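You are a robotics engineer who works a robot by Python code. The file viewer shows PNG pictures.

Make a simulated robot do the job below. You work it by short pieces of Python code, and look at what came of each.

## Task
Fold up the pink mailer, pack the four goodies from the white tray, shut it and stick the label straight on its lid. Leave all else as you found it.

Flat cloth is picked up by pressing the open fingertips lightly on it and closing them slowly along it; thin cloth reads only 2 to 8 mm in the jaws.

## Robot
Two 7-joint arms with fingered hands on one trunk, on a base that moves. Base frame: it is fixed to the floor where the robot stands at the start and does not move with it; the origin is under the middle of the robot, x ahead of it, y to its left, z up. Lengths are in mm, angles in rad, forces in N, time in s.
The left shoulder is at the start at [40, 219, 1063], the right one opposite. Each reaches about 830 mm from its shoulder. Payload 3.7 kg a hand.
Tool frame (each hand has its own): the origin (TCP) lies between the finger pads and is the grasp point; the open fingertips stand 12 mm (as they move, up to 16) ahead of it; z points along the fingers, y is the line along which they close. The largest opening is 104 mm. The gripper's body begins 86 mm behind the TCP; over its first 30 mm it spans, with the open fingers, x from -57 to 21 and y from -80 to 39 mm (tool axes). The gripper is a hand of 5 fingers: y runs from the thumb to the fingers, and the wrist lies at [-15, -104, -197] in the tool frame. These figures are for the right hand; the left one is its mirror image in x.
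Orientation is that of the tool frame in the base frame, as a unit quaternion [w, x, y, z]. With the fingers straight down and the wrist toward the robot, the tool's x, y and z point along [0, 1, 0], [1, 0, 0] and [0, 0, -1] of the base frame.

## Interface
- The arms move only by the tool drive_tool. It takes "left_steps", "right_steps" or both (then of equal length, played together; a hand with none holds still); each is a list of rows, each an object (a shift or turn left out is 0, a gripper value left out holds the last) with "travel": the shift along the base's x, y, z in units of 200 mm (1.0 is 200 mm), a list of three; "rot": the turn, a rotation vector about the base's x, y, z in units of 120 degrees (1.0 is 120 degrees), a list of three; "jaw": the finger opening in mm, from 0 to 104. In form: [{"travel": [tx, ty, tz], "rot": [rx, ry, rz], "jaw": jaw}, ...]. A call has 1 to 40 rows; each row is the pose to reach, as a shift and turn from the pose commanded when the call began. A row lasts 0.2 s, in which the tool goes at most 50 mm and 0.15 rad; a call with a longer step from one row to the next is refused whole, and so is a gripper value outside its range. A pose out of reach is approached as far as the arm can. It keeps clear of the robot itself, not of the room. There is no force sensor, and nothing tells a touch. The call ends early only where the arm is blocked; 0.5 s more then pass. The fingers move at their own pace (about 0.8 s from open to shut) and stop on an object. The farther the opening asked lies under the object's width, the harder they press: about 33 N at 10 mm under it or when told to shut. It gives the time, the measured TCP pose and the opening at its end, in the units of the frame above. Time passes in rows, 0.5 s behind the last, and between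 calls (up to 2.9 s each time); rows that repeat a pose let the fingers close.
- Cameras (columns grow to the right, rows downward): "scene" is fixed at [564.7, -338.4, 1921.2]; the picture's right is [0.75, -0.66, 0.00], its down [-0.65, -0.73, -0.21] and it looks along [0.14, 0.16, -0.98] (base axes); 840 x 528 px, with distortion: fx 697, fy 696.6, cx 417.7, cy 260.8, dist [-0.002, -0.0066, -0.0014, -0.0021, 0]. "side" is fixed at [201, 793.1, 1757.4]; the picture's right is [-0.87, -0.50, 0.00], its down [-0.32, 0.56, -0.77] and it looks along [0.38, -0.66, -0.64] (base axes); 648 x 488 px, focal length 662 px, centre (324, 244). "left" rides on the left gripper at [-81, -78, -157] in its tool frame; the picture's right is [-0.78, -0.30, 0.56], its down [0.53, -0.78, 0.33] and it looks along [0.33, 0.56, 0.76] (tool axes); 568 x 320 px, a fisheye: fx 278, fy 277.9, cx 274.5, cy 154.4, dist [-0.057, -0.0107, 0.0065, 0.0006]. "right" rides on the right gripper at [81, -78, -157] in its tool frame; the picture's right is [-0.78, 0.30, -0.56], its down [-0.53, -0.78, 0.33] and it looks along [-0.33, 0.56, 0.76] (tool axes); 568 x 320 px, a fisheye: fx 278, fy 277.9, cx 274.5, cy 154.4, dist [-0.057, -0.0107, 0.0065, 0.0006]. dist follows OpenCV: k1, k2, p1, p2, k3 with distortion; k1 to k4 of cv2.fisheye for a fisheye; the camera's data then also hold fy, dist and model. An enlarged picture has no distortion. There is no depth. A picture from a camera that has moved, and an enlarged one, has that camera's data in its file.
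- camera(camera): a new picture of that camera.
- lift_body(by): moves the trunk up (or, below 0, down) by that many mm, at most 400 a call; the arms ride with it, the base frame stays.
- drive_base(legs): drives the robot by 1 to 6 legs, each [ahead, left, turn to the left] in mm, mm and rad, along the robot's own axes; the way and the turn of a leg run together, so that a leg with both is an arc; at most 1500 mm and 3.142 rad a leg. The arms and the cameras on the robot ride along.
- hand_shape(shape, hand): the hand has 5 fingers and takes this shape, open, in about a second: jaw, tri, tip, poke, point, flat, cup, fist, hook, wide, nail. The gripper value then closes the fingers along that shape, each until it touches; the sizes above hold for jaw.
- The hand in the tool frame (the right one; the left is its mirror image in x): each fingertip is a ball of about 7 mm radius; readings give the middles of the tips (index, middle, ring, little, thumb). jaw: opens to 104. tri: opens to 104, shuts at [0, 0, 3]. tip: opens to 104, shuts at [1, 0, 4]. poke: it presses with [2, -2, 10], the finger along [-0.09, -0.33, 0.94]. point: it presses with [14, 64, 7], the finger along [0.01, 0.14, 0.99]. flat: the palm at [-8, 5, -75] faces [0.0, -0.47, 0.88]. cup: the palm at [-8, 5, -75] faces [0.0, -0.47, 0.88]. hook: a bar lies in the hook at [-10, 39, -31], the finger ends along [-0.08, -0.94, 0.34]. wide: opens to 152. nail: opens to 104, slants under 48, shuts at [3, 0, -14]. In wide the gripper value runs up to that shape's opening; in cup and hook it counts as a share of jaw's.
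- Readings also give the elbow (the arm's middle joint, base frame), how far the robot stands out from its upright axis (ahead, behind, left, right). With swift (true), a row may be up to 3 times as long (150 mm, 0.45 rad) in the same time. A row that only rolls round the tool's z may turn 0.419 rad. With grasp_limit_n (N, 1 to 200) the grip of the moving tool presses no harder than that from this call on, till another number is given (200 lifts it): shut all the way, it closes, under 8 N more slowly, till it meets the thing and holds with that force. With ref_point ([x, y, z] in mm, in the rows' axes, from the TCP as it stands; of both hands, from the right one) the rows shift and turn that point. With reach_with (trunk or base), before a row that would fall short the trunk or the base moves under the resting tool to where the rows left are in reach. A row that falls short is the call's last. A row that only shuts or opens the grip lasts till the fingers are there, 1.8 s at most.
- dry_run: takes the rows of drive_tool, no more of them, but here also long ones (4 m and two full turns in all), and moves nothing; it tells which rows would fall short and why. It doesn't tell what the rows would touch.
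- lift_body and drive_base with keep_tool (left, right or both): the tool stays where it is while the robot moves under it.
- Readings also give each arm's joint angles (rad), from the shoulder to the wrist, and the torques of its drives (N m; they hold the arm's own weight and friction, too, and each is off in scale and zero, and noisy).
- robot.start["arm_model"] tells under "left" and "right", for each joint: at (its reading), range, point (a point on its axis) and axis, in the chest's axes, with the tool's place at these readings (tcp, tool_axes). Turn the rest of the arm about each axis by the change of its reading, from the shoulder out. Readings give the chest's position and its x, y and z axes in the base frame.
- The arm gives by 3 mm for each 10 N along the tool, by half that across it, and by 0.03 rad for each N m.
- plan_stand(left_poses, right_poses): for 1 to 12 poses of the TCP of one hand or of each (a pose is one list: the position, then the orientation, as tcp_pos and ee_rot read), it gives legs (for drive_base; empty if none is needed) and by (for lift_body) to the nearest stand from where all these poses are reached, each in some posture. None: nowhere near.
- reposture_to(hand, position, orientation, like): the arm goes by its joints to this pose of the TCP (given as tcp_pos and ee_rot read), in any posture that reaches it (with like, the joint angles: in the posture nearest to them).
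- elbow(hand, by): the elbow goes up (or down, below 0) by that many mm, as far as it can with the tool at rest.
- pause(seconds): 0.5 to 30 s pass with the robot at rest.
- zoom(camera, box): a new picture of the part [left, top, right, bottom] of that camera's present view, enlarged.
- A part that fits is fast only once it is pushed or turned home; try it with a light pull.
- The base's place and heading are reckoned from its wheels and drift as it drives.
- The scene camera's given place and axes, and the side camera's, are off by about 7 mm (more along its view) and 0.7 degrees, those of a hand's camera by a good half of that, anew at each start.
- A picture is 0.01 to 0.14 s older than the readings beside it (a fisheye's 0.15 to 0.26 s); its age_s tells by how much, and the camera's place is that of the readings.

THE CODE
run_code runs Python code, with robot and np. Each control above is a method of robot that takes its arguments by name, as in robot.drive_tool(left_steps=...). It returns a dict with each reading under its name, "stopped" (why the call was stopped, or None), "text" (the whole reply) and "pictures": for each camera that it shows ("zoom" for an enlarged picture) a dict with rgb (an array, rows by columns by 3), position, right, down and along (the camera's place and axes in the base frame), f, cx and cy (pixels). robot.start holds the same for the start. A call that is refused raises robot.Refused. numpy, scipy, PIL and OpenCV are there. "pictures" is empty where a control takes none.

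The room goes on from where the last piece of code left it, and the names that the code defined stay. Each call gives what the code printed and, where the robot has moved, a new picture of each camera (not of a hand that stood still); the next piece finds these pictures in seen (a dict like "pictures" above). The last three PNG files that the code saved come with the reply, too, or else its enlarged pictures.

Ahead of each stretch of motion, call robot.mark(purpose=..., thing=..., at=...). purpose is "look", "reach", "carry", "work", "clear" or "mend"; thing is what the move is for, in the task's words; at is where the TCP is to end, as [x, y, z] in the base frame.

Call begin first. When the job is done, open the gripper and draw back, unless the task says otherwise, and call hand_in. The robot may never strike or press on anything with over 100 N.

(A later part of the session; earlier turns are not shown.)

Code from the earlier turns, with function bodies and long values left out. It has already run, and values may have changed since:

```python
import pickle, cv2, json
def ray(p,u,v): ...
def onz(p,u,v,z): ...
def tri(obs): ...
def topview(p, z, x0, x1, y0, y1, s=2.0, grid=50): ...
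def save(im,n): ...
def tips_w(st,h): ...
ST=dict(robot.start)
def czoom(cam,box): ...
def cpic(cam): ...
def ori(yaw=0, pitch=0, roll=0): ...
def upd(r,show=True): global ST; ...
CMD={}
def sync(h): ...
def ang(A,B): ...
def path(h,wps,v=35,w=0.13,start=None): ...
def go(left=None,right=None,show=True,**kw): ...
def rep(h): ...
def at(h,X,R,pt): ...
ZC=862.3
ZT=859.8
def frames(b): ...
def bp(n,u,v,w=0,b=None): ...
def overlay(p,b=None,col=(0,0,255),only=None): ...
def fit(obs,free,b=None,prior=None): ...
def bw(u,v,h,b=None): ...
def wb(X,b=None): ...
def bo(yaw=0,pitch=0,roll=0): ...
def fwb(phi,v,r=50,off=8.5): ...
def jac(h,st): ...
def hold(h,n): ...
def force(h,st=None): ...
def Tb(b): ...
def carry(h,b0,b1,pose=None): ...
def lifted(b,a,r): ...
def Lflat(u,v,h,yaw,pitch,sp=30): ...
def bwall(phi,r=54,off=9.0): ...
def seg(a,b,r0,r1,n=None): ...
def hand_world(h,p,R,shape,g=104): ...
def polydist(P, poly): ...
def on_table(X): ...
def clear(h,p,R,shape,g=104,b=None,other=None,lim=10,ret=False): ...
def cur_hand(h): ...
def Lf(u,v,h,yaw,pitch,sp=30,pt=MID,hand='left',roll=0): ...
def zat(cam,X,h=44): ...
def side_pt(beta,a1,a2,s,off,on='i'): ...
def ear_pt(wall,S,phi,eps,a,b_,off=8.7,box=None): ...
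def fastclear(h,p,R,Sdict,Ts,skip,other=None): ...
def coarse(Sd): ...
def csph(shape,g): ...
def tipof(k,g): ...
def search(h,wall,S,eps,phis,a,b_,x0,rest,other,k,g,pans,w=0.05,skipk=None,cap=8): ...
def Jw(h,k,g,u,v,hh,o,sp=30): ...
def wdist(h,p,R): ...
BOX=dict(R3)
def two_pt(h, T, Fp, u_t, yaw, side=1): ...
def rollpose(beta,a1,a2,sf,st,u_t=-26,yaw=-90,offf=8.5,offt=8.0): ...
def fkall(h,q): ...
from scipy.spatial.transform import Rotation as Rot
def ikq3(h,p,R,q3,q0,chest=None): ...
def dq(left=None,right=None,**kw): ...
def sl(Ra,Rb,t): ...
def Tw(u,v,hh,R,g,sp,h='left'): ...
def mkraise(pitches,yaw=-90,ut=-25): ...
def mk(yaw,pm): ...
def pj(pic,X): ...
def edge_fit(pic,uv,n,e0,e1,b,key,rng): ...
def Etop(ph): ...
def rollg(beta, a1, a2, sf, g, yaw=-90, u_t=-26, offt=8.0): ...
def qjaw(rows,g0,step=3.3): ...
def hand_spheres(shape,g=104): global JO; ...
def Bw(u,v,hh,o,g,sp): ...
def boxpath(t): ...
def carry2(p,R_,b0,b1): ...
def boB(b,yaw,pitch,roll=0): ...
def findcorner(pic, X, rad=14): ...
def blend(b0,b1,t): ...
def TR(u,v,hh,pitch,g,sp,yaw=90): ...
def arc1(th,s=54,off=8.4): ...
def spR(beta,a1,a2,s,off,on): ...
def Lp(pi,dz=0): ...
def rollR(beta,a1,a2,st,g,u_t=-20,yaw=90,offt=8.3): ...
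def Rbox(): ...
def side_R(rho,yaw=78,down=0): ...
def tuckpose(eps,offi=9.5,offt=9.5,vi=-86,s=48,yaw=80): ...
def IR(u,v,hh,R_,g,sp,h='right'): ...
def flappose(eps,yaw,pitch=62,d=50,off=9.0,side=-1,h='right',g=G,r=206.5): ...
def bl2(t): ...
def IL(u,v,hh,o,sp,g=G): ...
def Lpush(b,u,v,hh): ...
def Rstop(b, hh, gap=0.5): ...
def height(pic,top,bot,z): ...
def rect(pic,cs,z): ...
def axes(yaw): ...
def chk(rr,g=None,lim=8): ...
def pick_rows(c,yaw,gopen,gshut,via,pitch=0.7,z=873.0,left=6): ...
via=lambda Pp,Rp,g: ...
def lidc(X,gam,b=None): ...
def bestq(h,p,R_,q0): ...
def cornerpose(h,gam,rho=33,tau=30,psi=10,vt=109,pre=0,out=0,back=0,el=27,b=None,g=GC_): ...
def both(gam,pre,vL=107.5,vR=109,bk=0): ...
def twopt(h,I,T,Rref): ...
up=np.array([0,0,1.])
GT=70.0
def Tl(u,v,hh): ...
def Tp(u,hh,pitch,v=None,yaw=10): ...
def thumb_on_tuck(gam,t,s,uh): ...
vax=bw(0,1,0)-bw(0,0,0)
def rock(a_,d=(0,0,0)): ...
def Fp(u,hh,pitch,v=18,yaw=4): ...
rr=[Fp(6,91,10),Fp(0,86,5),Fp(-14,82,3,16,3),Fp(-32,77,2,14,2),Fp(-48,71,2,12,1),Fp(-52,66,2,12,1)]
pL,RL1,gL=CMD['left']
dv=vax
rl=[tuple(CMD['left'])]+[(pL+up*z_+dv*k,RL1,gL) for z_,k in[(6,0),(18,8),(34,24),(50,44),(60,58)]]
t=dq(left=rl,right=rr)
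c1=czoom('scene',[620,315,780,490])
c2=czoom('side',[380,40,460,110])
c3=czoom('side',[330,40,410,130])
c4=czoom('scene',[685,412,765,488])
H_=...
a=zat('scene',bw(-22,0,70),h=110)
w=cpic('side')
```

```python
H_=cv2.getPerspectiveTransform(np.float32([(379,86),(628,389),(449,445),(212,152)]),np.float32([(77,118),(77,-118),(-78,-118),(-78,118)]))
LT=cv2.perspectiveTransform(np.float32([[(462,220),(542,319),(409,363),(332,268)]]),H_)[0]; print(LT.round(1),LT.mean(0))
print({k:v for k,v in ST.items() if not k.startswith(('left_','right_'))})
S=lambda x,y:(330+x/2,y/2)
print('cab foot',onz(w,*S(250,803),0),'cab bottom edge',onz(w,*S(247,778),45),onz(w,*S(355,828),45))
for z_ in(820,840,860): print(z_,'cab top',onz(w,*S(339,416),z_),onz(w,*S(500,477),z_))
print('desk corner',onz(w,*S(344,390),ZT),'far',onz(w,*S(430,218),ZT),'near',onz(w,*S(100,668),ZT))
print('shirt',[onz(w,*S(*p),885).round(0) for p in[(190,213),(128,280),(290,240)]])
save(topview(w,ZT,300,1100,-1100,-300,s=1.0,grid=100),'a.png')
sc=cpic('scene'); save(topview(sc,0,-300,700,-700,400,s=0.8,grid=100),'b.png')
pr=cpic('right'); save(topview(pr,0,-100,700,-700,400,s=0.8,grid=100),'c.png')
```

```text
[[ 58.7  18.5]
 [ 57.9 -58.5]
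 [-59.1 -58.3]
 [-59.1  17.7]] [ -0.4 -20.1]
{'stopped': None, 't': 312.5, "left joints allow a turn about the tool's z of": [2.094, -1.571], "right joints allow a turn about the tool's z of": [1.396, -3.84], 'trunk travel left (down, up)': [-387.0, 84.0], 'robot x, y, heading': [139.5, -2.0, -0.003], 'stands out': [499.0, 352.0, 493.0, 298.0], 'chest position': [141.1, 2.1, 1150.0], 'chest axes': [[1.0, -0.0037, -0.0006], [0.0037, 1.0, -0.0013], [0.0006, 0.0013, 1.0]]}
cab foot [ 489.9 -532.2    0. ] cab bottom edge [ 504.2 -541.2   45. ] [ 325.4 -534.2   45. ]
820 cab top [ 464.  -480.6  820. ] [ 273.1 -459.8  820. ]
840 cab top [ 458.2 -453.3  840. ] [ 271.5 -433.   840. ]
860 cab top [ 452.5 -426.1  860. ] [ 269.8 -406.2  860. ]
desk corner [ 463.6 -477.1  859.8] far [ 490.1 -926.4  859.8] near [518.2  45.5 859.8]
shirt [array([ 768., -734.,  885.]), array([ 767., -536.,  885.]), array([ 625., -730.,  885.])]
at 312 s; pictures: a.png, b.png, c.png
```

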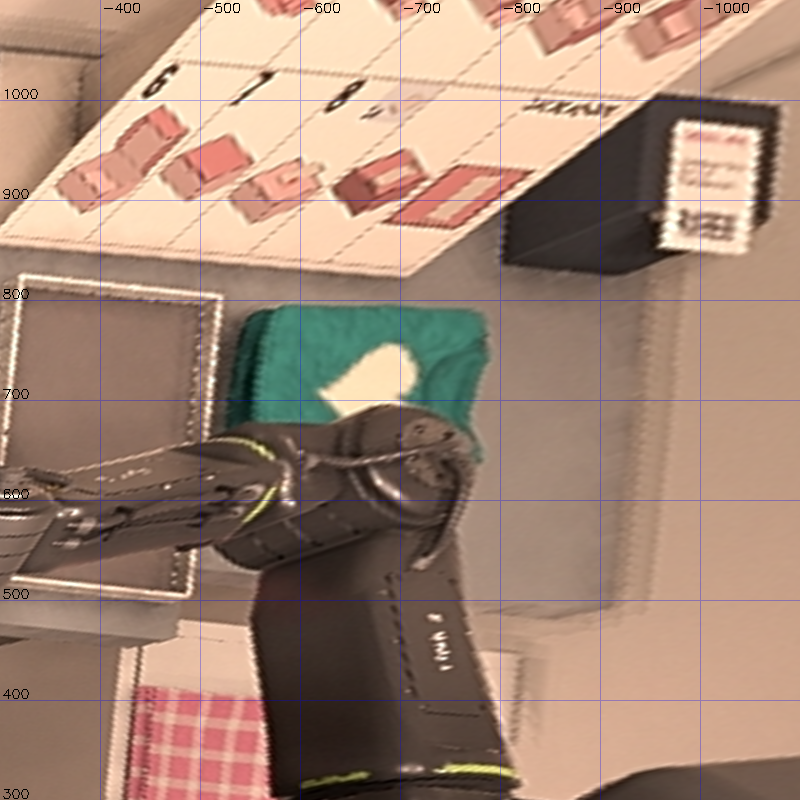

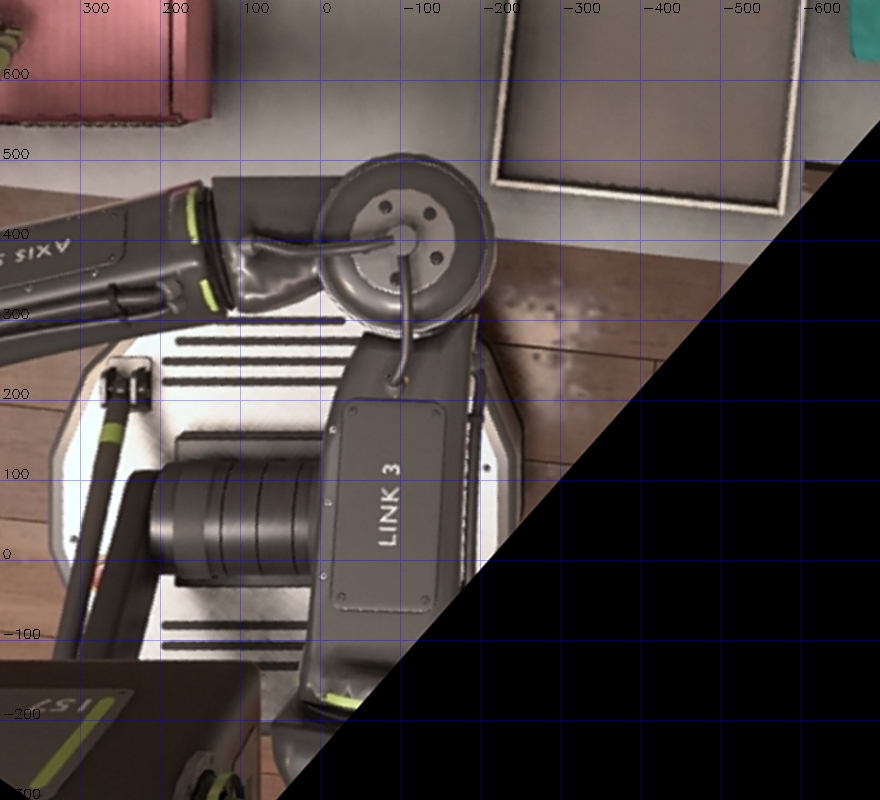

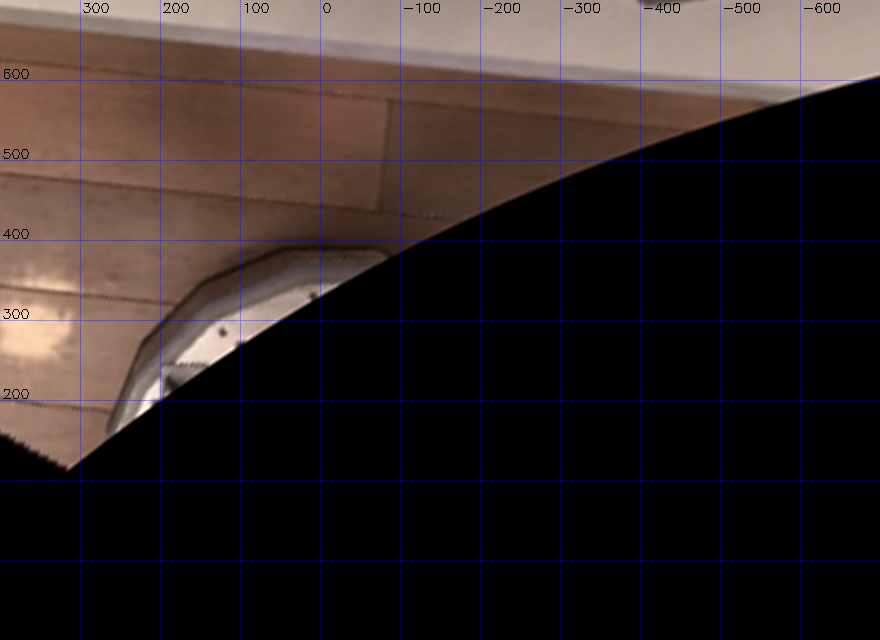

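```python
zb=height(c2,(287,250),(272,411),940); print('dispenser height',zb)
for z_ in(935,943,950):
    lab=rect(c2,[(137,174),(384,249),(476,178),(232,108)],z_); print(z_,lab['c'].round(0),round(lab['L'],1),round(lab['W'],1),round(lab['a'],1),lab['P'].round(0).tolist(),'bar',onz(c2,316,245,z_-2).round(0),onz(c2,437,156,z_-2).round(0))
print('bottom corner',onz(c2,272,412,ZT).round(0),onz(c2,412,308,ZT).round(0))
Rg=ori(-12,67); Pg=np.array([805,-861,943.])
def bestq2(h,p,R_,q0,chest,q3s=np.linspace(-2.4,0.6,11)):
    rg=np.array(robot.start['arm_model'][h]['range']); out=[]
    for q3 in q3s:
        q,res,el=ikq3(h,p,R_,q3,np.array(q0),chest)
        if res<1e-3: out.append((round(float(np.minimum(q-rg[:,0],rg[:,1]-q).min()),2),q.round(2).tolist(),el.round(0).tolist()))
    return out
ch=np.array(ST['chest position'])+[75,-165,0]
print(np.linalg.norm(Pg+Rg@[-15,-104,-197]-ch-[38,-219,0]),(Pg+Rg@[-15,-104,-197]).round(0))
for o in bestq2('right',Pg,Rg,[0.8,1.1,-0.8,1.1,2.0,-0.7,-1.0],ch): print(o)
qq=Rot.from_matrix(Rg).as_quat(); print(robot.plan_stand(right_poses=[[float(x) for x in list(Pg)+[qq[3],qq[0],qq[1],qq[2]]]])['text'][:400])
```

```text
dispenser height 69.86560267870675
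935 [ 850. -857.] 114.9 77.1 173.4 [[910.0, -826.0], [796.0, -812.0], [789.0, -890.0], [903.0, -902.0]] bar [ 823. -806.  933.] [ 812. -905.  933.]
943 [ 843. -841.] 113.8 76.4 173.4 [[904.0, -810.0], [790.0, -797.0], [783.0, -873.0], [896.0, -886.0]] bar [ 816. -791.  941.] [ 806. -889.  941.]
950 [ 838. -827.] 112.8 75.7 173.4 [[897.0, -797.0], [785.0, -783.0], [778.0, -859.0], [890.0, -871.0]] bar [ 811. -777.  948.] [ 801. -874.  948.]
bottom corner [ 833. -801.  860.] [ 819. -914.  860.]
600.5540026221704 [ 585. -830.  924.]
(-0.87, [3.84, 2.45, -2.4, 0.51, 1.96, -0.83, -1.98], [417.0, -595.0, 979.0])
(-1.98, [1.15, 1.06, -2.1, 0.51, 4.84, -0.96, -2.61], [405.0, -651.0, 1073.0])
(0.48, [1.05, 1.08, -1.8, 0.51, 1.49, 0.9, 0.53], [396.0, -653.0, 1064.0])
(0.48, [0.94, 1.09, -1.5, 0.51, 1.28, 0.85, 0.54], [389.0, -653.0, 1055.0])
(0.48, [0.83, 1.07, -1.2, 0.51, 1.05, 0.8, 0.57], [384.0, -652.0, 1044.0])
(-1.08, [0.74, 1.05, -0.9, 0.51, 3.94, -0.75, -2.52], [380.0, -649.0, 1032.0])
(-0.79, [0.66, 1.0, -0.6, 0.51, 3.66, -0.71, -2.45], [378.0, -644.0, 1019.0])
(-0.46, [0.61, 0.95, -0.3, 0.51, 3.32, -0.69, -2.34], [380.0, -636.0, 1006.0])
(-0.08, [0.59, 0.88, 0.0, 0.51, 2.94, -0.69, -2.22], [385.0, -626.0, 994.0])
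(0.32, [0.61, 0.8, 0.3, 0.51, 2.54, -0.72, -2.1], [395.0, -613.0, 984.0])
(-2.3, [-1.87, 2.14, 0.6, 0.51, 5.16, -1.05, -2.58], [421.0, -644.0, 1082.0])
legs: [[225.0, -150.0, 0.0]]
by: -100.0
at 312 s; pictures: scene, side
```

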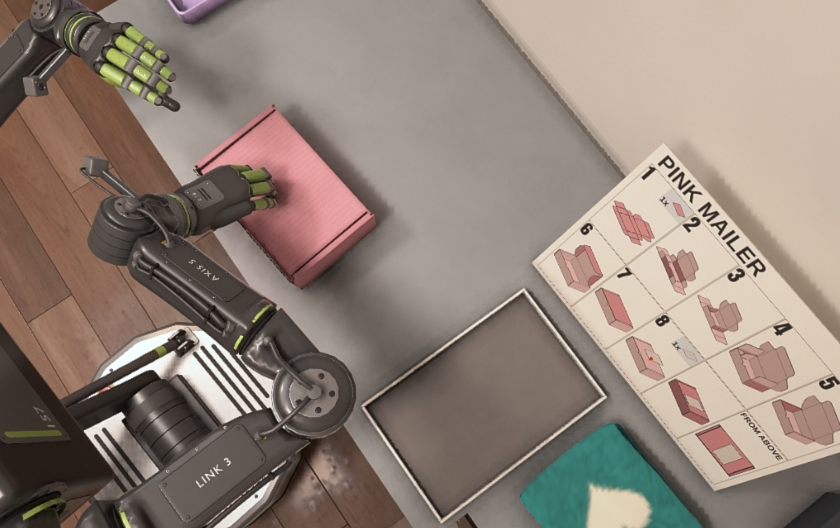

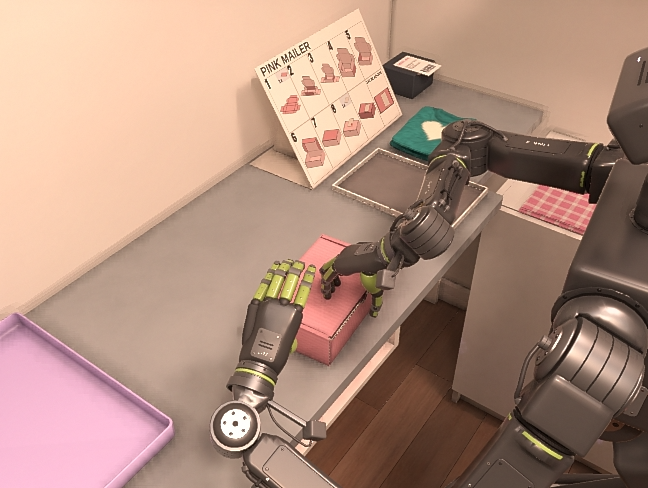

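```python
Rg=ori(-17,63); Pg=np.array([806,-855,934.])
ch0=np.array(ST['chest position'])
ch=ch0+[110,-165,0]
print(np.linalg.norm(Pg+Rg@[-15,-104,-197]-ch-[38,-219,0]),(Pg+Rg@[-15,-104,-197]).round(0))
for o in bestq2('right',Pg,Rg,[0.9,1.1,-1.2,0.9,1.1,0.8,0.5],ch,np.linspace(-2.1,0,8)): print(o)
print('place')
Pp=np.array([597,21,952.]); Rp=ori(-11,68)
for d in([0,0,0],[-20,80,0],[-40,150,0]):
    print(d,round(np.linalg.norm(Pp+Rp@[-15,-104,-197]-ch0-d-[38,-219,0])))
    for o in bestq2('right',Pp,Rp,[0.5,0.3,-0.8,1.9,2.2,1.0,-0.5],ch0+d,np.linspace(-1.8,0,7)): print('  ',o)
```

```text
562.2442310857466 [ 589. -804.  931.]
(0.47, [1.27, 1.27, -2.1, 0.94, 1.81, 0.88, 0.19], [391.0, -680.0, 1109.0])
(0.77, [1.08, 1.3, -1.8, 0.94, 1.71, 0.82, 0.17], [380.0, -682.0, 1098.0])
(0.91, [0.89, 1.3, -1.5, 0.94, 1.6, 0.76, 0.17], [371.0, -682.0, 1086.0])
(0.91, [0.69, 1.29, -1.2, 0.94, 1.49, 0.7, 0.17], [363.0, -681.0, 1073.0])
(0.91, [0.51, 1.26, -0.9, 0.94, 1.35, 0.64, 0.18], [356.0, -679.0, 1058.0])
(0.91, [0.36, 1.2, -0.6, 0.94, 1.16, 0.56, 0.23], [349.0, -674.0, 1040.0])
(0.91, [0.25, 1.11, -0.3, 0.94, 0.87, 0.47, 0.34], [344.0, -664.0, 1015.0])
(-0.33, [-1.49, 2.15, 0.0, 0.94, 2.38, 1.18, 0.39], [465.0, -647.0, 1146.0])
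place
[0, 0, 0] 398
   (-0.03, [0.96, 0.12, -1.8, 1.86, 2.23, 2.03, -1.61], [437.0, -236.0, 966.0])
   (0.26, [0.65, 0.15, -1.5, 1.86, 1.94, 1.74, -1.78], [373.0, -243.0, 900.0])
   (0.48, [0.34, 0.08, -1.2, 1.86, 1.71, 1.41, -1.87], [293.0, -222.0, 854.0])
   (0.29, [0.03, -0.11, -0.9, 1.86, 1.44, 1.02, -1.87], [200.0, -168.0, 837.0])
   (-0.05, [-0.3, -0.45, -0.6, 1.86, 0.91, 0.56, -1.6], [113.0, -70.0, 877.0])
   (-0.66, [-0.69, -1.06, -0.3, 1.86, 2.24, -0.56, -3.28], [99.0, 63.0, 1023.0])
[-20, 80, 0] 361
   (0.06, [0.99, 0.38, -1.8, 2.01, 2.23, 1.95, -1.52], [409.0, -238.0, 982.0])
   (0.29, [0.71, 0.41, -1.5, 2.01, 2.03, 1.71, -1.68], [355.0, -244.0, 924.0])
   (0.5, [0.42, 0.35, -1.2, 2.01, 1.87, 1.44, -1.79], [291.0, -227.0, 876.0])
   (0.5, [0.14, 0.19, -0.9, 2.01, 1.7, 1.12, -1.86], [217.0, -182.0, 841.0])
   (0.3, [-0.12, -0.1, -0.6, 2.01, 1.46, 0.69, -1.87], [137.0, -94.0, 836.0])
   (-0.16, [-0.36, -0.56, -0.3, 2.01, 0.46, 0.21, -1.14], [85.0, 37.0, 895.0])
   (-0.68, [-0.47, -1.08, 0.0, 2.01, 1.81, -0.53, -2.74], [110.0, 143.0, 1008.0])
[-40, 150, 0] 344
   (0.18, [1.02, 0.62, -1.8, 2.08, 2.25, 1.83, -1.41], [367.0, -235.0, 1005.0])
   (0.37, [0.75, 0.63, -1.5, 2.08, 2.11, 1.64, -1.54], [324.0, -239.0, 957.0])
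   (0.44, [0.49, 0.58, -1.2, 2.08, 1.99, 1.43, -1.65], [276.0, -227.0, 912.0])
   (0.44, [0.24, 0.46, -0.9, 2.08, 1.88, 1.18, -1.75], [220.0, -193.0, 870.0])
   (0.44, [0.0, 0.22, -0.6, 2.08, 1.75, 0.84, -1.85], [157.0, -125.0, 839.0])
   (0.23, [-0.18, -0.17, -0.3, 2.08, 1.58, 0.37, -1.93], [102.0, -7.0, 841.0])
   (-0.25, [-0.26, -0.65, 0.0, 2.08, 1.75, -0.15, -2.36], [94.0, 124.0, 901.0])
at 312 s; pictures: none, as the robot has not moved
```

```python
Dv=np.array([110,-165,0.]); Ppre=np.array([715,-828,985.])-Dv
qT,res,el=ikq3('right',Ppre,Rg,-1.4,np.array([0.8,1.3,-1.4,1.4,1.6,0.7,0.2])); print(qT.round(2),res,el.round(0))
P1=np.array([600,20,1015.]); R1=ori(0,8)
q1_,res,el=ikq3('right',P1,R1,-1.45,np.array(ST['right_joint angles'])); print(q1_.round(2),res,el.round(0))
for t in np.linspace(0,1,11):
    q=q1_*(1-t)+qT*t; P,R_,pts=fkall('right',q); P=P+ch0
    Hs=hand_world('right',P,R_,'jaw',60); zmin=min((S[:,2]-S[:,3]).min() for S in Hs.values()); xmax=max((S[:,0]+S[:,3]).max() for S in Hs.values())
    print(round(t,1),P.round(0),'zmin',round(zmin),'xmax',round(xmax),'elbow',(pts[3]+ch0).round(0))
rr=path('right',[(CMD['right'][0]+[0,0,14],None,GT,8),(P1,R1,60,30)]); rr=qjaw(rr,GT); print(len(rr),dq(right=rr))
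```

```text
[ 0.7  1.7 -1.4  1.5  1.8  0.9 -0. ] 5.661471586990387e-15 [ 172. -534. 1165.]
[ 1.6  0.3 -1.4  2.   0.9 -1.7  1.6] 1.250072351833922e-13 [ 489. -286. 1163.]
0.0 [ 600.   20. 1015.] zmin 1000 xmax 658 elbow [ 489. -286. 1163.]
0.1 [611.   7. 972.] zmin 959 xmax 677 elbow [ 477. -329. 1136.]
0.2 [622. -12. 939.] zmin 921 xmax 692 elbow [ 456. -369. 1111.]
0.3 [637. -39. 914.] zmin 892 xmax 707 elbow [ 428. -407. 1092.]
0.4 [656. -80. 896.] zmin 874 xmax 726 elbow [ 394. -440. 1079.]
0.5 [ 678. -140.  883.] zmin 864 xmax 743 elbow [ 356. -470. 1074.]
0.6 [ 697. -220.  876.] zmin 857 xmax 753 elbow [ 316. -494. 1077.]
0.7 [ 704. -321.  877.] zmin 852 xmax 753 elbow [ 276. -513. 1087.]
0.8 [ 693. -436.  891.] zmin 860 xmax 733 elbow [ 237. -526. 1106.]
0.9 [ 660. -554.  926.] zmin 888 xmax 693 elbow [ 202. -534. 1133.]
1.0 [ 605. -663.  985.] zmin 926 xmax 633 elbow [ 172. -534. 1165.]
5 every row is in reach
at 312 s; pictures: scene, side
```

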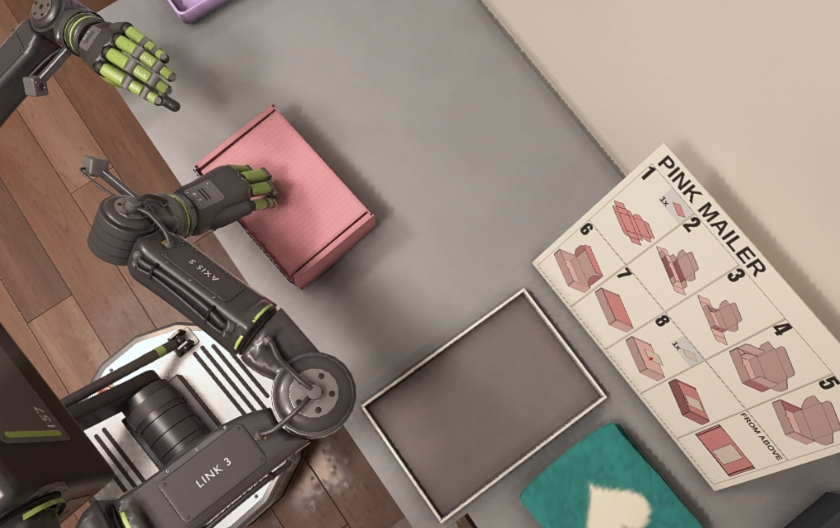

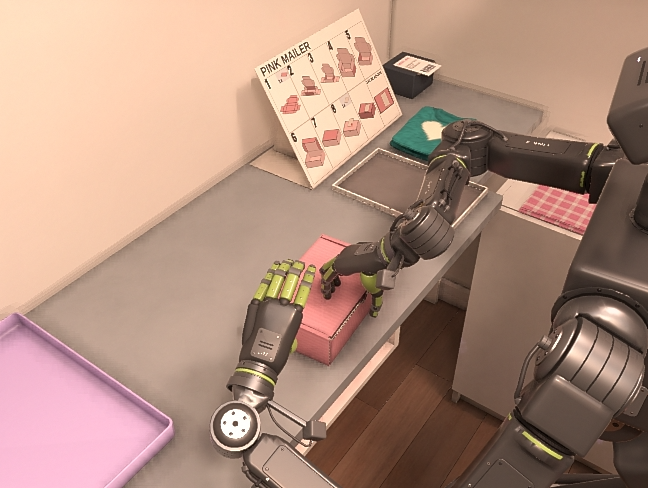

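```python
def jpath(qa,qb):
    zs=[]
    for t in np.linspace(0,1,9):
        P,R_,pts=fkall('right',qa*(1-t)+qb*t); P=P+ch0; Hs=hand_world('right',P,R_,'jaw',44)
        zs.append((P.round(0).tolist(),round(min((S[:,2]-S[:,3]).min() for S in Hs.values()))))
    return zs
Ppre=np.array([715,-828,1000.])-Dv
qT,res,el=ikq3('right',Ppre,Rg,-1.4,np.array([0.8,1.3,-1.4,1.4,1.6,0.7,0.2]))
for PA,o in[([650,-380,1020],(-10,15)),([630,-500,1020],(-15,15)),([620,-560,1020],(-10,15)),([630,-520,1030],(-5,20))]:
    RA=ori(*o); qa,res,el=ikq3('right',np.array(PA,float),RA,-1.45,np.array([1.5,1.1,-1.45,1.8,1.0,-1.0,0.9])); z=jpath(qa,qT)
    print(PA,o,qa.round(2),round(wdist('right',np.array(PA,float),RA)),[x[1] for x in z],z[4][0])
```

```text
[650, -380, 1020] (-10, 15) [ 1.6  1.4 -1.4  2.   0.9 -1.1  1. ] 356 [1002, 972, 950, 935, 928, 926, 931, 943, 941] [665.0, -427.0, 952.0]
[630, -500, 1020] (-15, 15) [ 1.6  1.6 -1.4  1.9  1.1 -0.9  0.7] 398 [1002, 980, 964, 953, 947, 945, 947, 953, 941] [655.0, -517.0, 973.0]
[620, -560, 1020] (-10, 15) [ 1.6  1.6 -1.4  1.7  1.4 -0.8  0.3] 442 [1002, 987, 975, 967, 961, 957, 957, 958, 941] [651.0, -582.0, 988.0]
[630, -520, 1030] (-5, 20) [ 1.5  1.7 -1.4  1.8  1.3 -0.7  0.3] 418 [1010, 995, 983, 974, 967, 962, 960, 958, 941] [653.0, -557.0, 995.0]
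at 312 s; pictures: none, as the robot has not moved
```

```python
p0=CMD['right'][0]
rr=qjaw(path('right',[(p0+[0,0,14],None,GT,8),(p0+[14,-22,52],ori(0,4),66,26),(np.array([622,-70,1010.]),ori(-1,7),58,44)]),GT)
t=dq(right=rr); print(len(rr),t)
if t.startswith('every'):
    robot.mark(purpose='clear',thing='lid of the pink mailer',at=[float(x) for x in rr[-1][0]])
    r=go(right=rr)
    pl=czoom('left',[270,190,470,320]); p3=cpic('right'); save(pl['rgb'],'a.png')
    a=zat('scene',bw(-22,0,70),h=100); save(a['rgb'],'b.png'); s_=zat('side',bw(-22,0,50),h=75); save(s_['rgb'],'c.png')
```

```text
8 every row is in reach
right at [621.1, -68.3, 1010.2] err [-0.9  1.7  0.2] rot err [ 0.1  0.2 -0.1] gap 59.6 q [1.585, 0.564, -1.436, 2.087, 0.883, -1.634, 1.473] tau [15.37, -1.24, 6.98, -0.45, -0.83, -0.02, 0.1] t 314.7
at 315 s; pictures: scene, right, side, a.png, b.png, c.png
```

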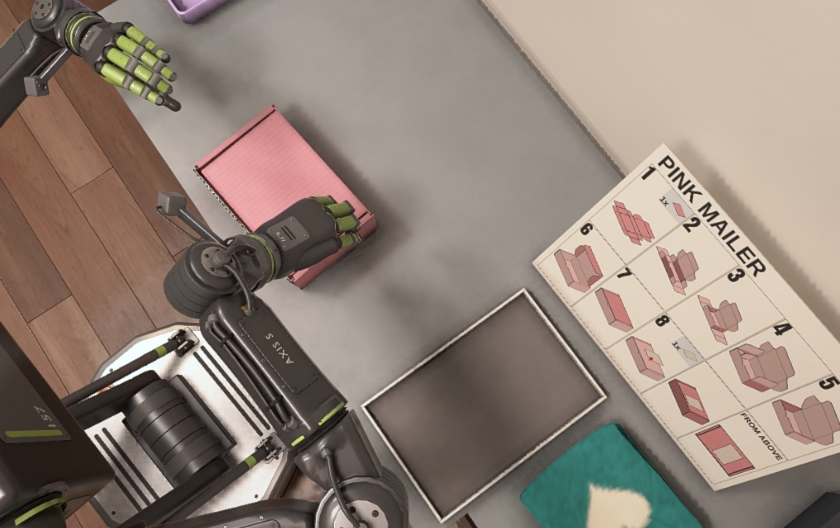

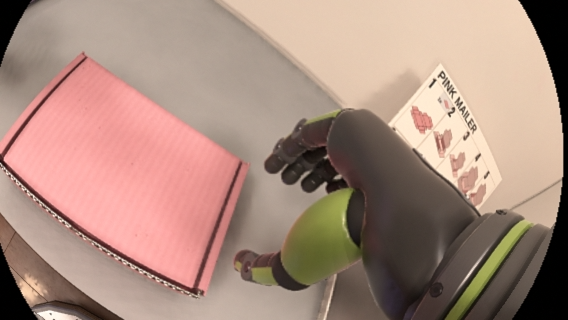

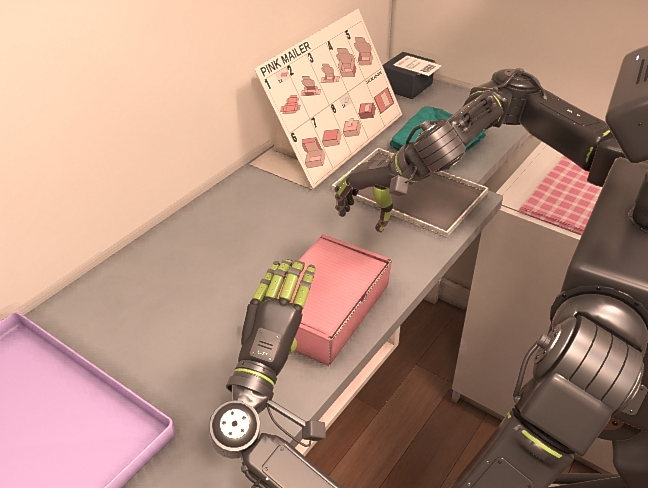

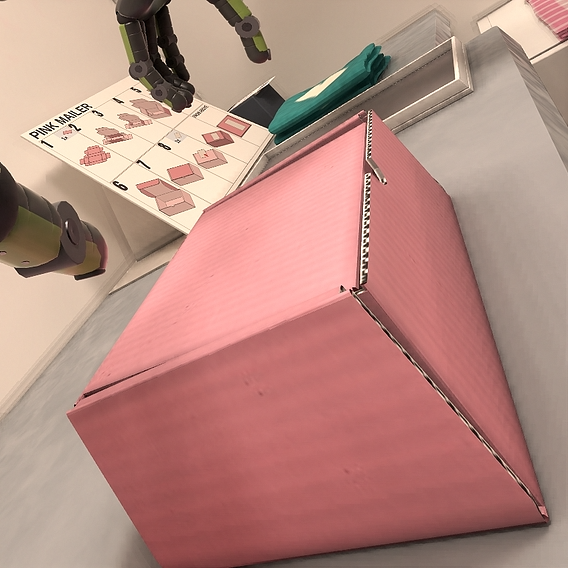

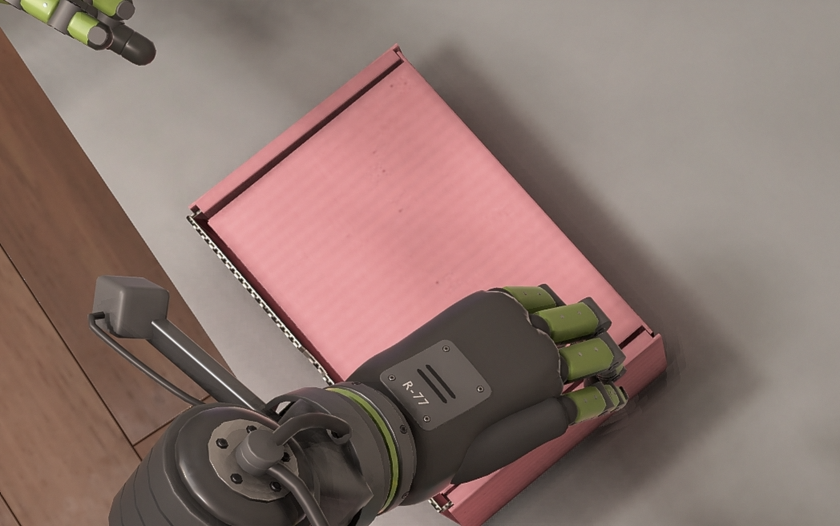

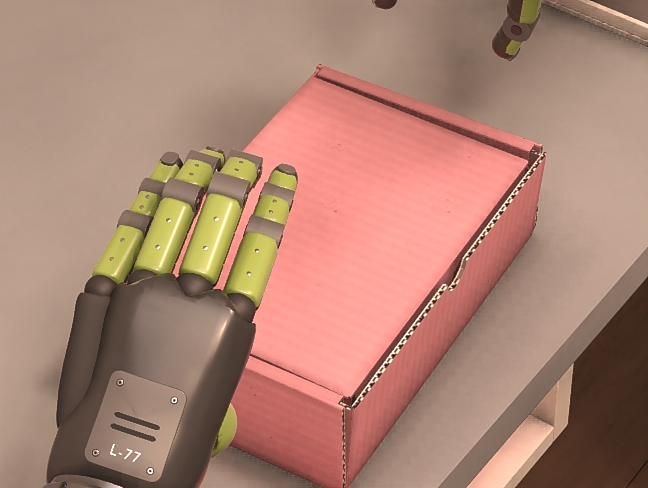

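```python
print(ST['left_elbow'],ST['right_elbow'])
PA=np.array([625,-540,1020.]); RA=ori(-8,18)
rr=qjaw(path('right',[(np.array([645,-280,1016.]),ori(-4,10),50,46),(PA,RA,40,46)]),CMD['right'][2]); rr[-1]=(rr[-1][0],rr[-1][1],rr[-2][2] if abs(rr[-2][2]-40)<3.3 else 40)
t=dq(right=rr); print(len(rr),t,[round(x[2]) for x in rr],min(wdist('right',x[0],x[1]) for x in rr))
def quat(R_): q=Rot.from_matrix(R_).as_quat(); return [float(q[3]),float(q[0]),float(q[1]),float(q[2])]
if t.startswith('every'):
    robot.mark(purpose='reach',thing='label',at=[806.,-855.,934.])
    r=go(right=rr)
    z=jpath(np.array(ST['right_joint angles']),qT); print([x[1] for x in z])
    if min(x[1] for x in z)>925:
        r=robot.reposture_to(hand='right',position=[float(x) for x in Ppre],orientation=quat(Rg),like=[float(x) for x in qT]); upd(r); print(r['text'][:300])
        CMD['right']=[Ppre.copy(),Rg.copy(),CMD['right'][2]]; rep('right'); print(ST['right_elbow'],ST['stands out'])
```

```text
[276.5, 426.9, 927.1] [454.7, -371.4, 1158.7]
11 every row is in reach [60, 56, 56, 52, 52, 48, 48, 48, 43, 43, 43] 330.3862059272271
right at [624.9, -541.8, 1021.0] err [-0.1 -1.8  1. ] rot err [ 0.1 -0.1  0.2] gap 42.4 q [1.389, 1.665, -1.314, 1.745, 1.33, -0.709, 0.333] tau [6.2, 1.53, 8.07, 0.06, -0.29, 0.97, 0.11] t 318.1
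[1006, 992, 980, 971, 965, 961, 960, 958, 941]
left [592.6, 195.6, 1044.8] [0.571, 0.807, 0.05, 0.141] gap 91.9 q [0.319, 0.7, -0.038, 1.628, 2.527, -1.227, -1.497]
right [605.3, -663.2, 1000.9] [0.418, 0.686, 0.508, 0.311] gap 42.6 q [0.799, 1.714, -1.459, 1.525, 1.805, 0.82, -0.059]
t: 320.7
left_tcp_pos: [592.6, 195.6, 1044.8]
left_ee_rot: [0.571, 0.807, 0.05, 0.141]
left_finger_gap: 91.9
left_shape: jaw
left_fingertips: [[-6.3, 53.6, 4.1], [11.1, 53.0, 4.5], [28.0, 53.3, -0.1], [42.8, 54.1, -16.9], [-0.3, -54.2, 3.0]]
left_joint angles: [0.319, 0.7, -0.038, 1.628, 2.527, -1.2
right at [605.3, -663.2, 1000.9] err [ 0.3 -0.2  0.9] rot err [0.2 0.2 0.1] gap 42.6 q [0.799, 1.714, -1.459, 1.525, 1.805, 0.82, -0.059] tau [4.97, 10.95, 6.71, -1.06, -0.15, 1.14, 0.13] t 320.7
[160.1, -536.3, 1170.9] [496.0, 352.0, 489.0, 712.0]
at 321 s; pictures: scene, right, side
```

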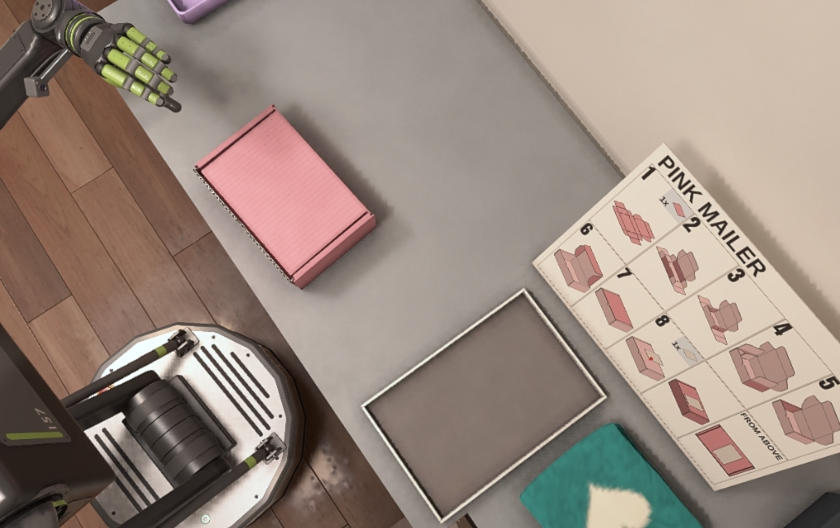

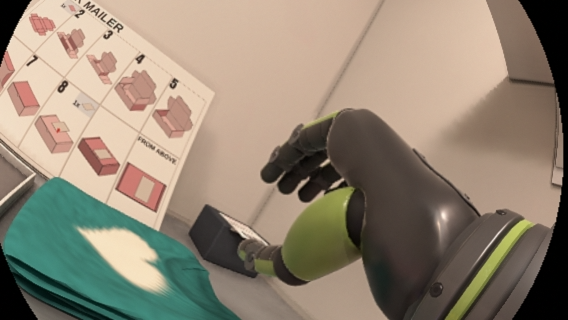

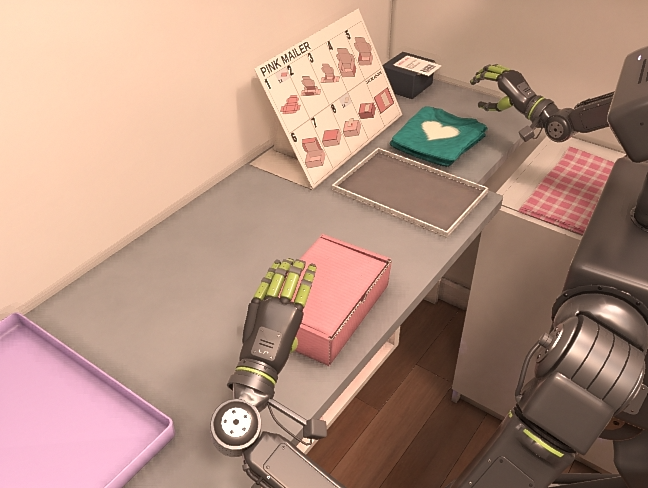

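```python
h1=czoom('right',[180,190,290,300]); save(cv2.resize(h1['rgb'],None,fx=2,fy=2),'a.png')
h2=czoom('right',[400,0,567,200]); save(h2['rgb'],'b.png')
boxpic=zat('scene',bw(-22,0,70),h=100); save(boxpic['rgb'],'c.png')
pr=cpic('right')
for uv in[(508,78),(553,85),(553,183),(255,220),(383,0)]:
    o,d=ray(pr,*uv); print(uv,[(o+d*(y_-o[1])/d[1]).round(0).tolist() for y_ in(-750,-940)])
```

```text
(508, 78) [[488.0, -750.0, 1216.0], [512.0, -940.0, 1402.0]]
(553, 85) [[431.0, -750.0, 1220.0], [404.0, -940.0, 1409.0]]
(553, 183) [[425.0, -750.0, 1117.0], [393.0, -940.0, 1215.0]]
(255, 220) [[712.0, -750.0, 979.0], [935.0, -940.0, 953.0]]
(383, 0) [[716.0, -750.0, 1384.0], [943.0, -940.0, 1721.0]]
at 321 s; pictures: a.png, b.png, c.png
```

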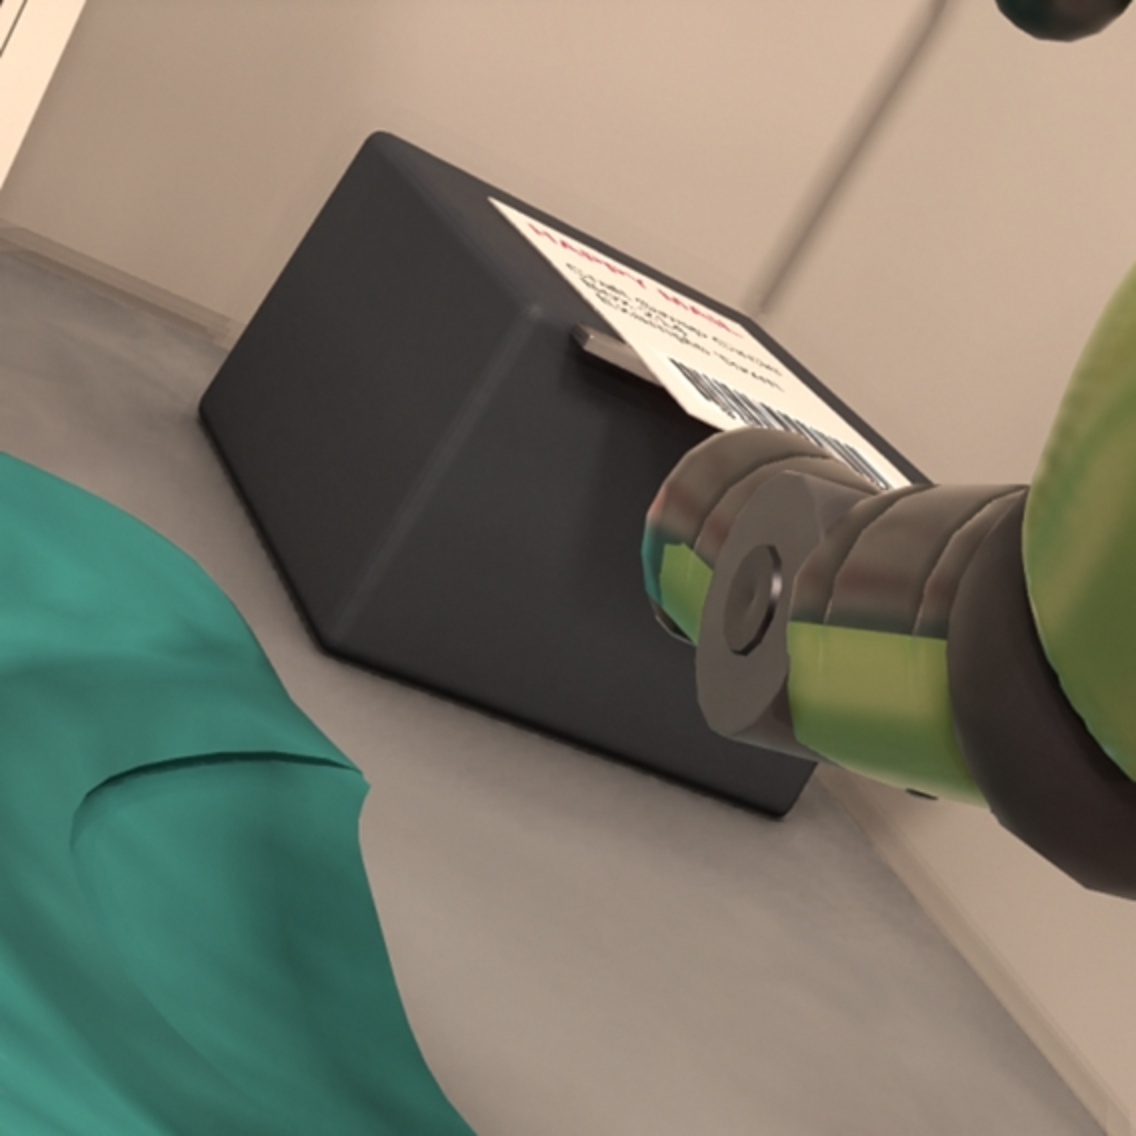

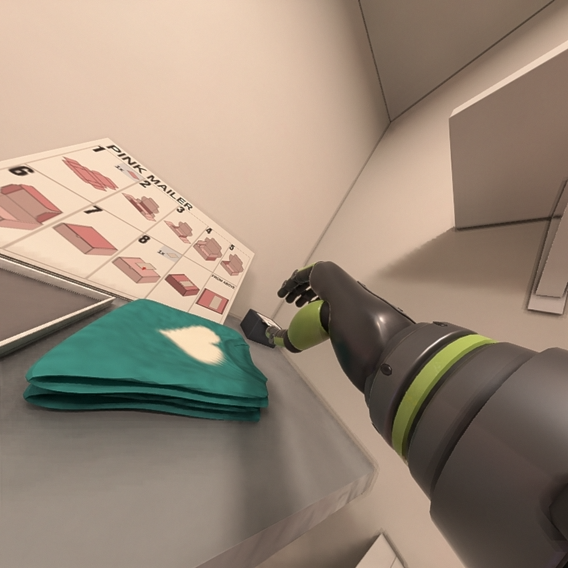

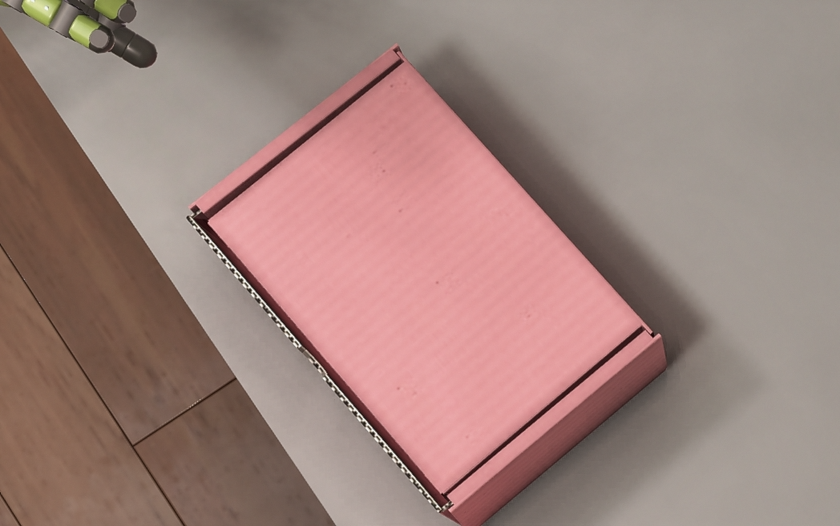

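```python
for n,o in {'far L':[(h1,244,99),(c2,137,174)],'near L':[(h1,345,207),(c2,384,249)],'far R':[(h1,372.5,161),(c2,232,108)],'foot':[(h1,163,325),(c2,272,412)]}.items():
    X,e=tri(o); print(n,X.round(1),e)
print('foot on desk',onz(h1,163,326,ZT),onz(h1,391,409,ZT),'wall',onz(h1,410,388,ZT),onz(h1,560,560,ZT))
print('shirt',[onz(h2,*p,ZT+4).round(0).tolist() for p in[(24,403),(262,420),(268,400)]],[onz(h2,*p,885).round(0).tolist() for p in[(25,370),(268,382),(247,335)]])
LIDc=np.array([onz(boxpic,*p,z_) for p,z_ in[((403,63),ZC+68),((645,327),ZC+68),((441,496),ZC+64),((208,221),ZC+64)]]); print(LIDc.round(1))
base0=list(ST['robot x, y, heading']); chest0=np.array(ST['chest position'])
robot.mark(purpose='reach',thing='label',at=[715.,-828.,1000.])
r=robot.drive_base(legs=[[110,-165,0]]); upd(r); print(r['stopped'],ST['robot x, y, heading'],ST['chest position'],ST['right_elbow'],ST['left_elbow'])
```

```text
far L [ 912.  -831.3  934.4] [1.9, 1.9]
near L [ 797.9 -819.5  933.6] [2.2, 2.2]
far R [ 903.6 -907.5  935.5] [2.9, 2.9]
foot [ 833.8 -804.1  859.6] [1.5, 1.5]
foot on desk [ 835.7 -806.4  859.8] [ 825.2 -925.3  859.8] wall [ 854.  -959.9  859.8] [ 738.2 -956.6  859.8]
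shirt [[614.0, -519.0, 864.0], [582.0, -717.0, 864.0], [611.0, -749.0, 864.0]] [[615.0, -509.0, 885.0], [623.0, -741.0, 885.0], [796.0, -771.0, 885.0]]
[[706.9 143.6 930.3]
 [707.9 -68.7 930.3]
 [562.1 -66.4 926.3]
 [564.1 144.2 926.3]]
left [704.8, 27.2, 1044.6] [0.571, 0.807, 0.048, 0.14] gap 91.9 q [0.321, 0.7, -0.038, 1.628, 2.525, -1.227, -1.497]
right [715.9, -829.2, 998.6] [0.418, 0.687, 0.507, 0.311] gap 42.6 q [0.799, 1.714, -1.459, 1.525, 1.805, 0.819, -0.058]
None [253.2, -165.2, -0.005] [252.9, -168.8, 1152.3] [269.6, -703.0, 1170.5] [388.7, 256.6, 926.4]
at 323 s; pictures: scene, right, left, side
```

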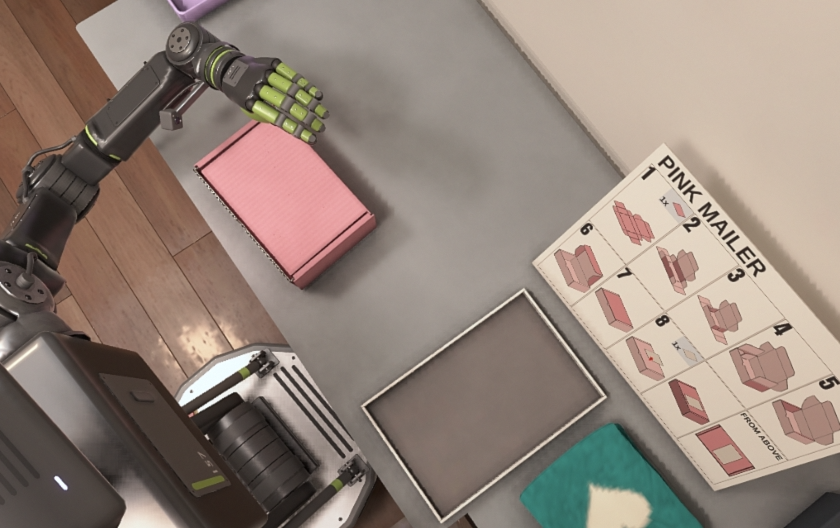

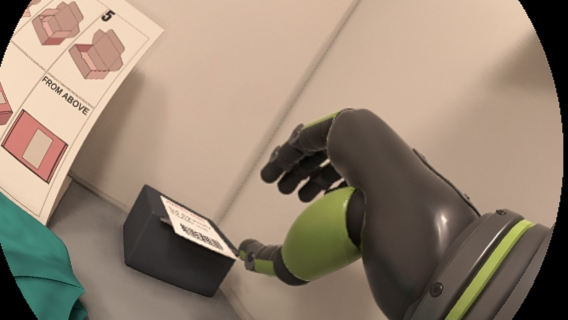

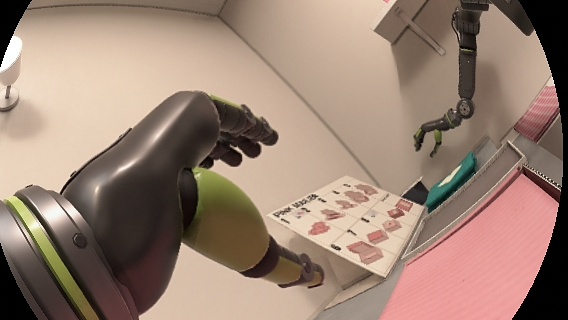

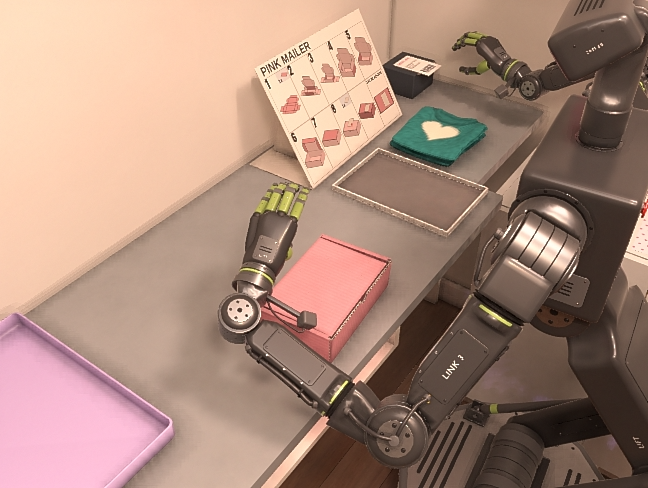

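```python
dch=np.array(ST['chest position'])-chest0; print(dch)
for h in('left','right'):
    j=CMD[h][2]; sync(h); CMD[h][2]=j
h3=czoom('right',[145,175,255,285]); save(cv2.resize(h3['rgb'],None,fx=2,fy=2),'a.png')
z=zat('side',np.array(ST['right_tcp_pos'])+[40,-10,-30],h=40); im=z['rgb'].copy()
for X in tips_w(ST,'right'):
    u,v=pj(z,X); cv2.circle(im,(int(u),int(v)),3,(255,0,0),-1)
save(im,'b.png')
```

```text
[ 111.6 -167.2    1.7]
at 323 s; pictures: a.png, b.png
```

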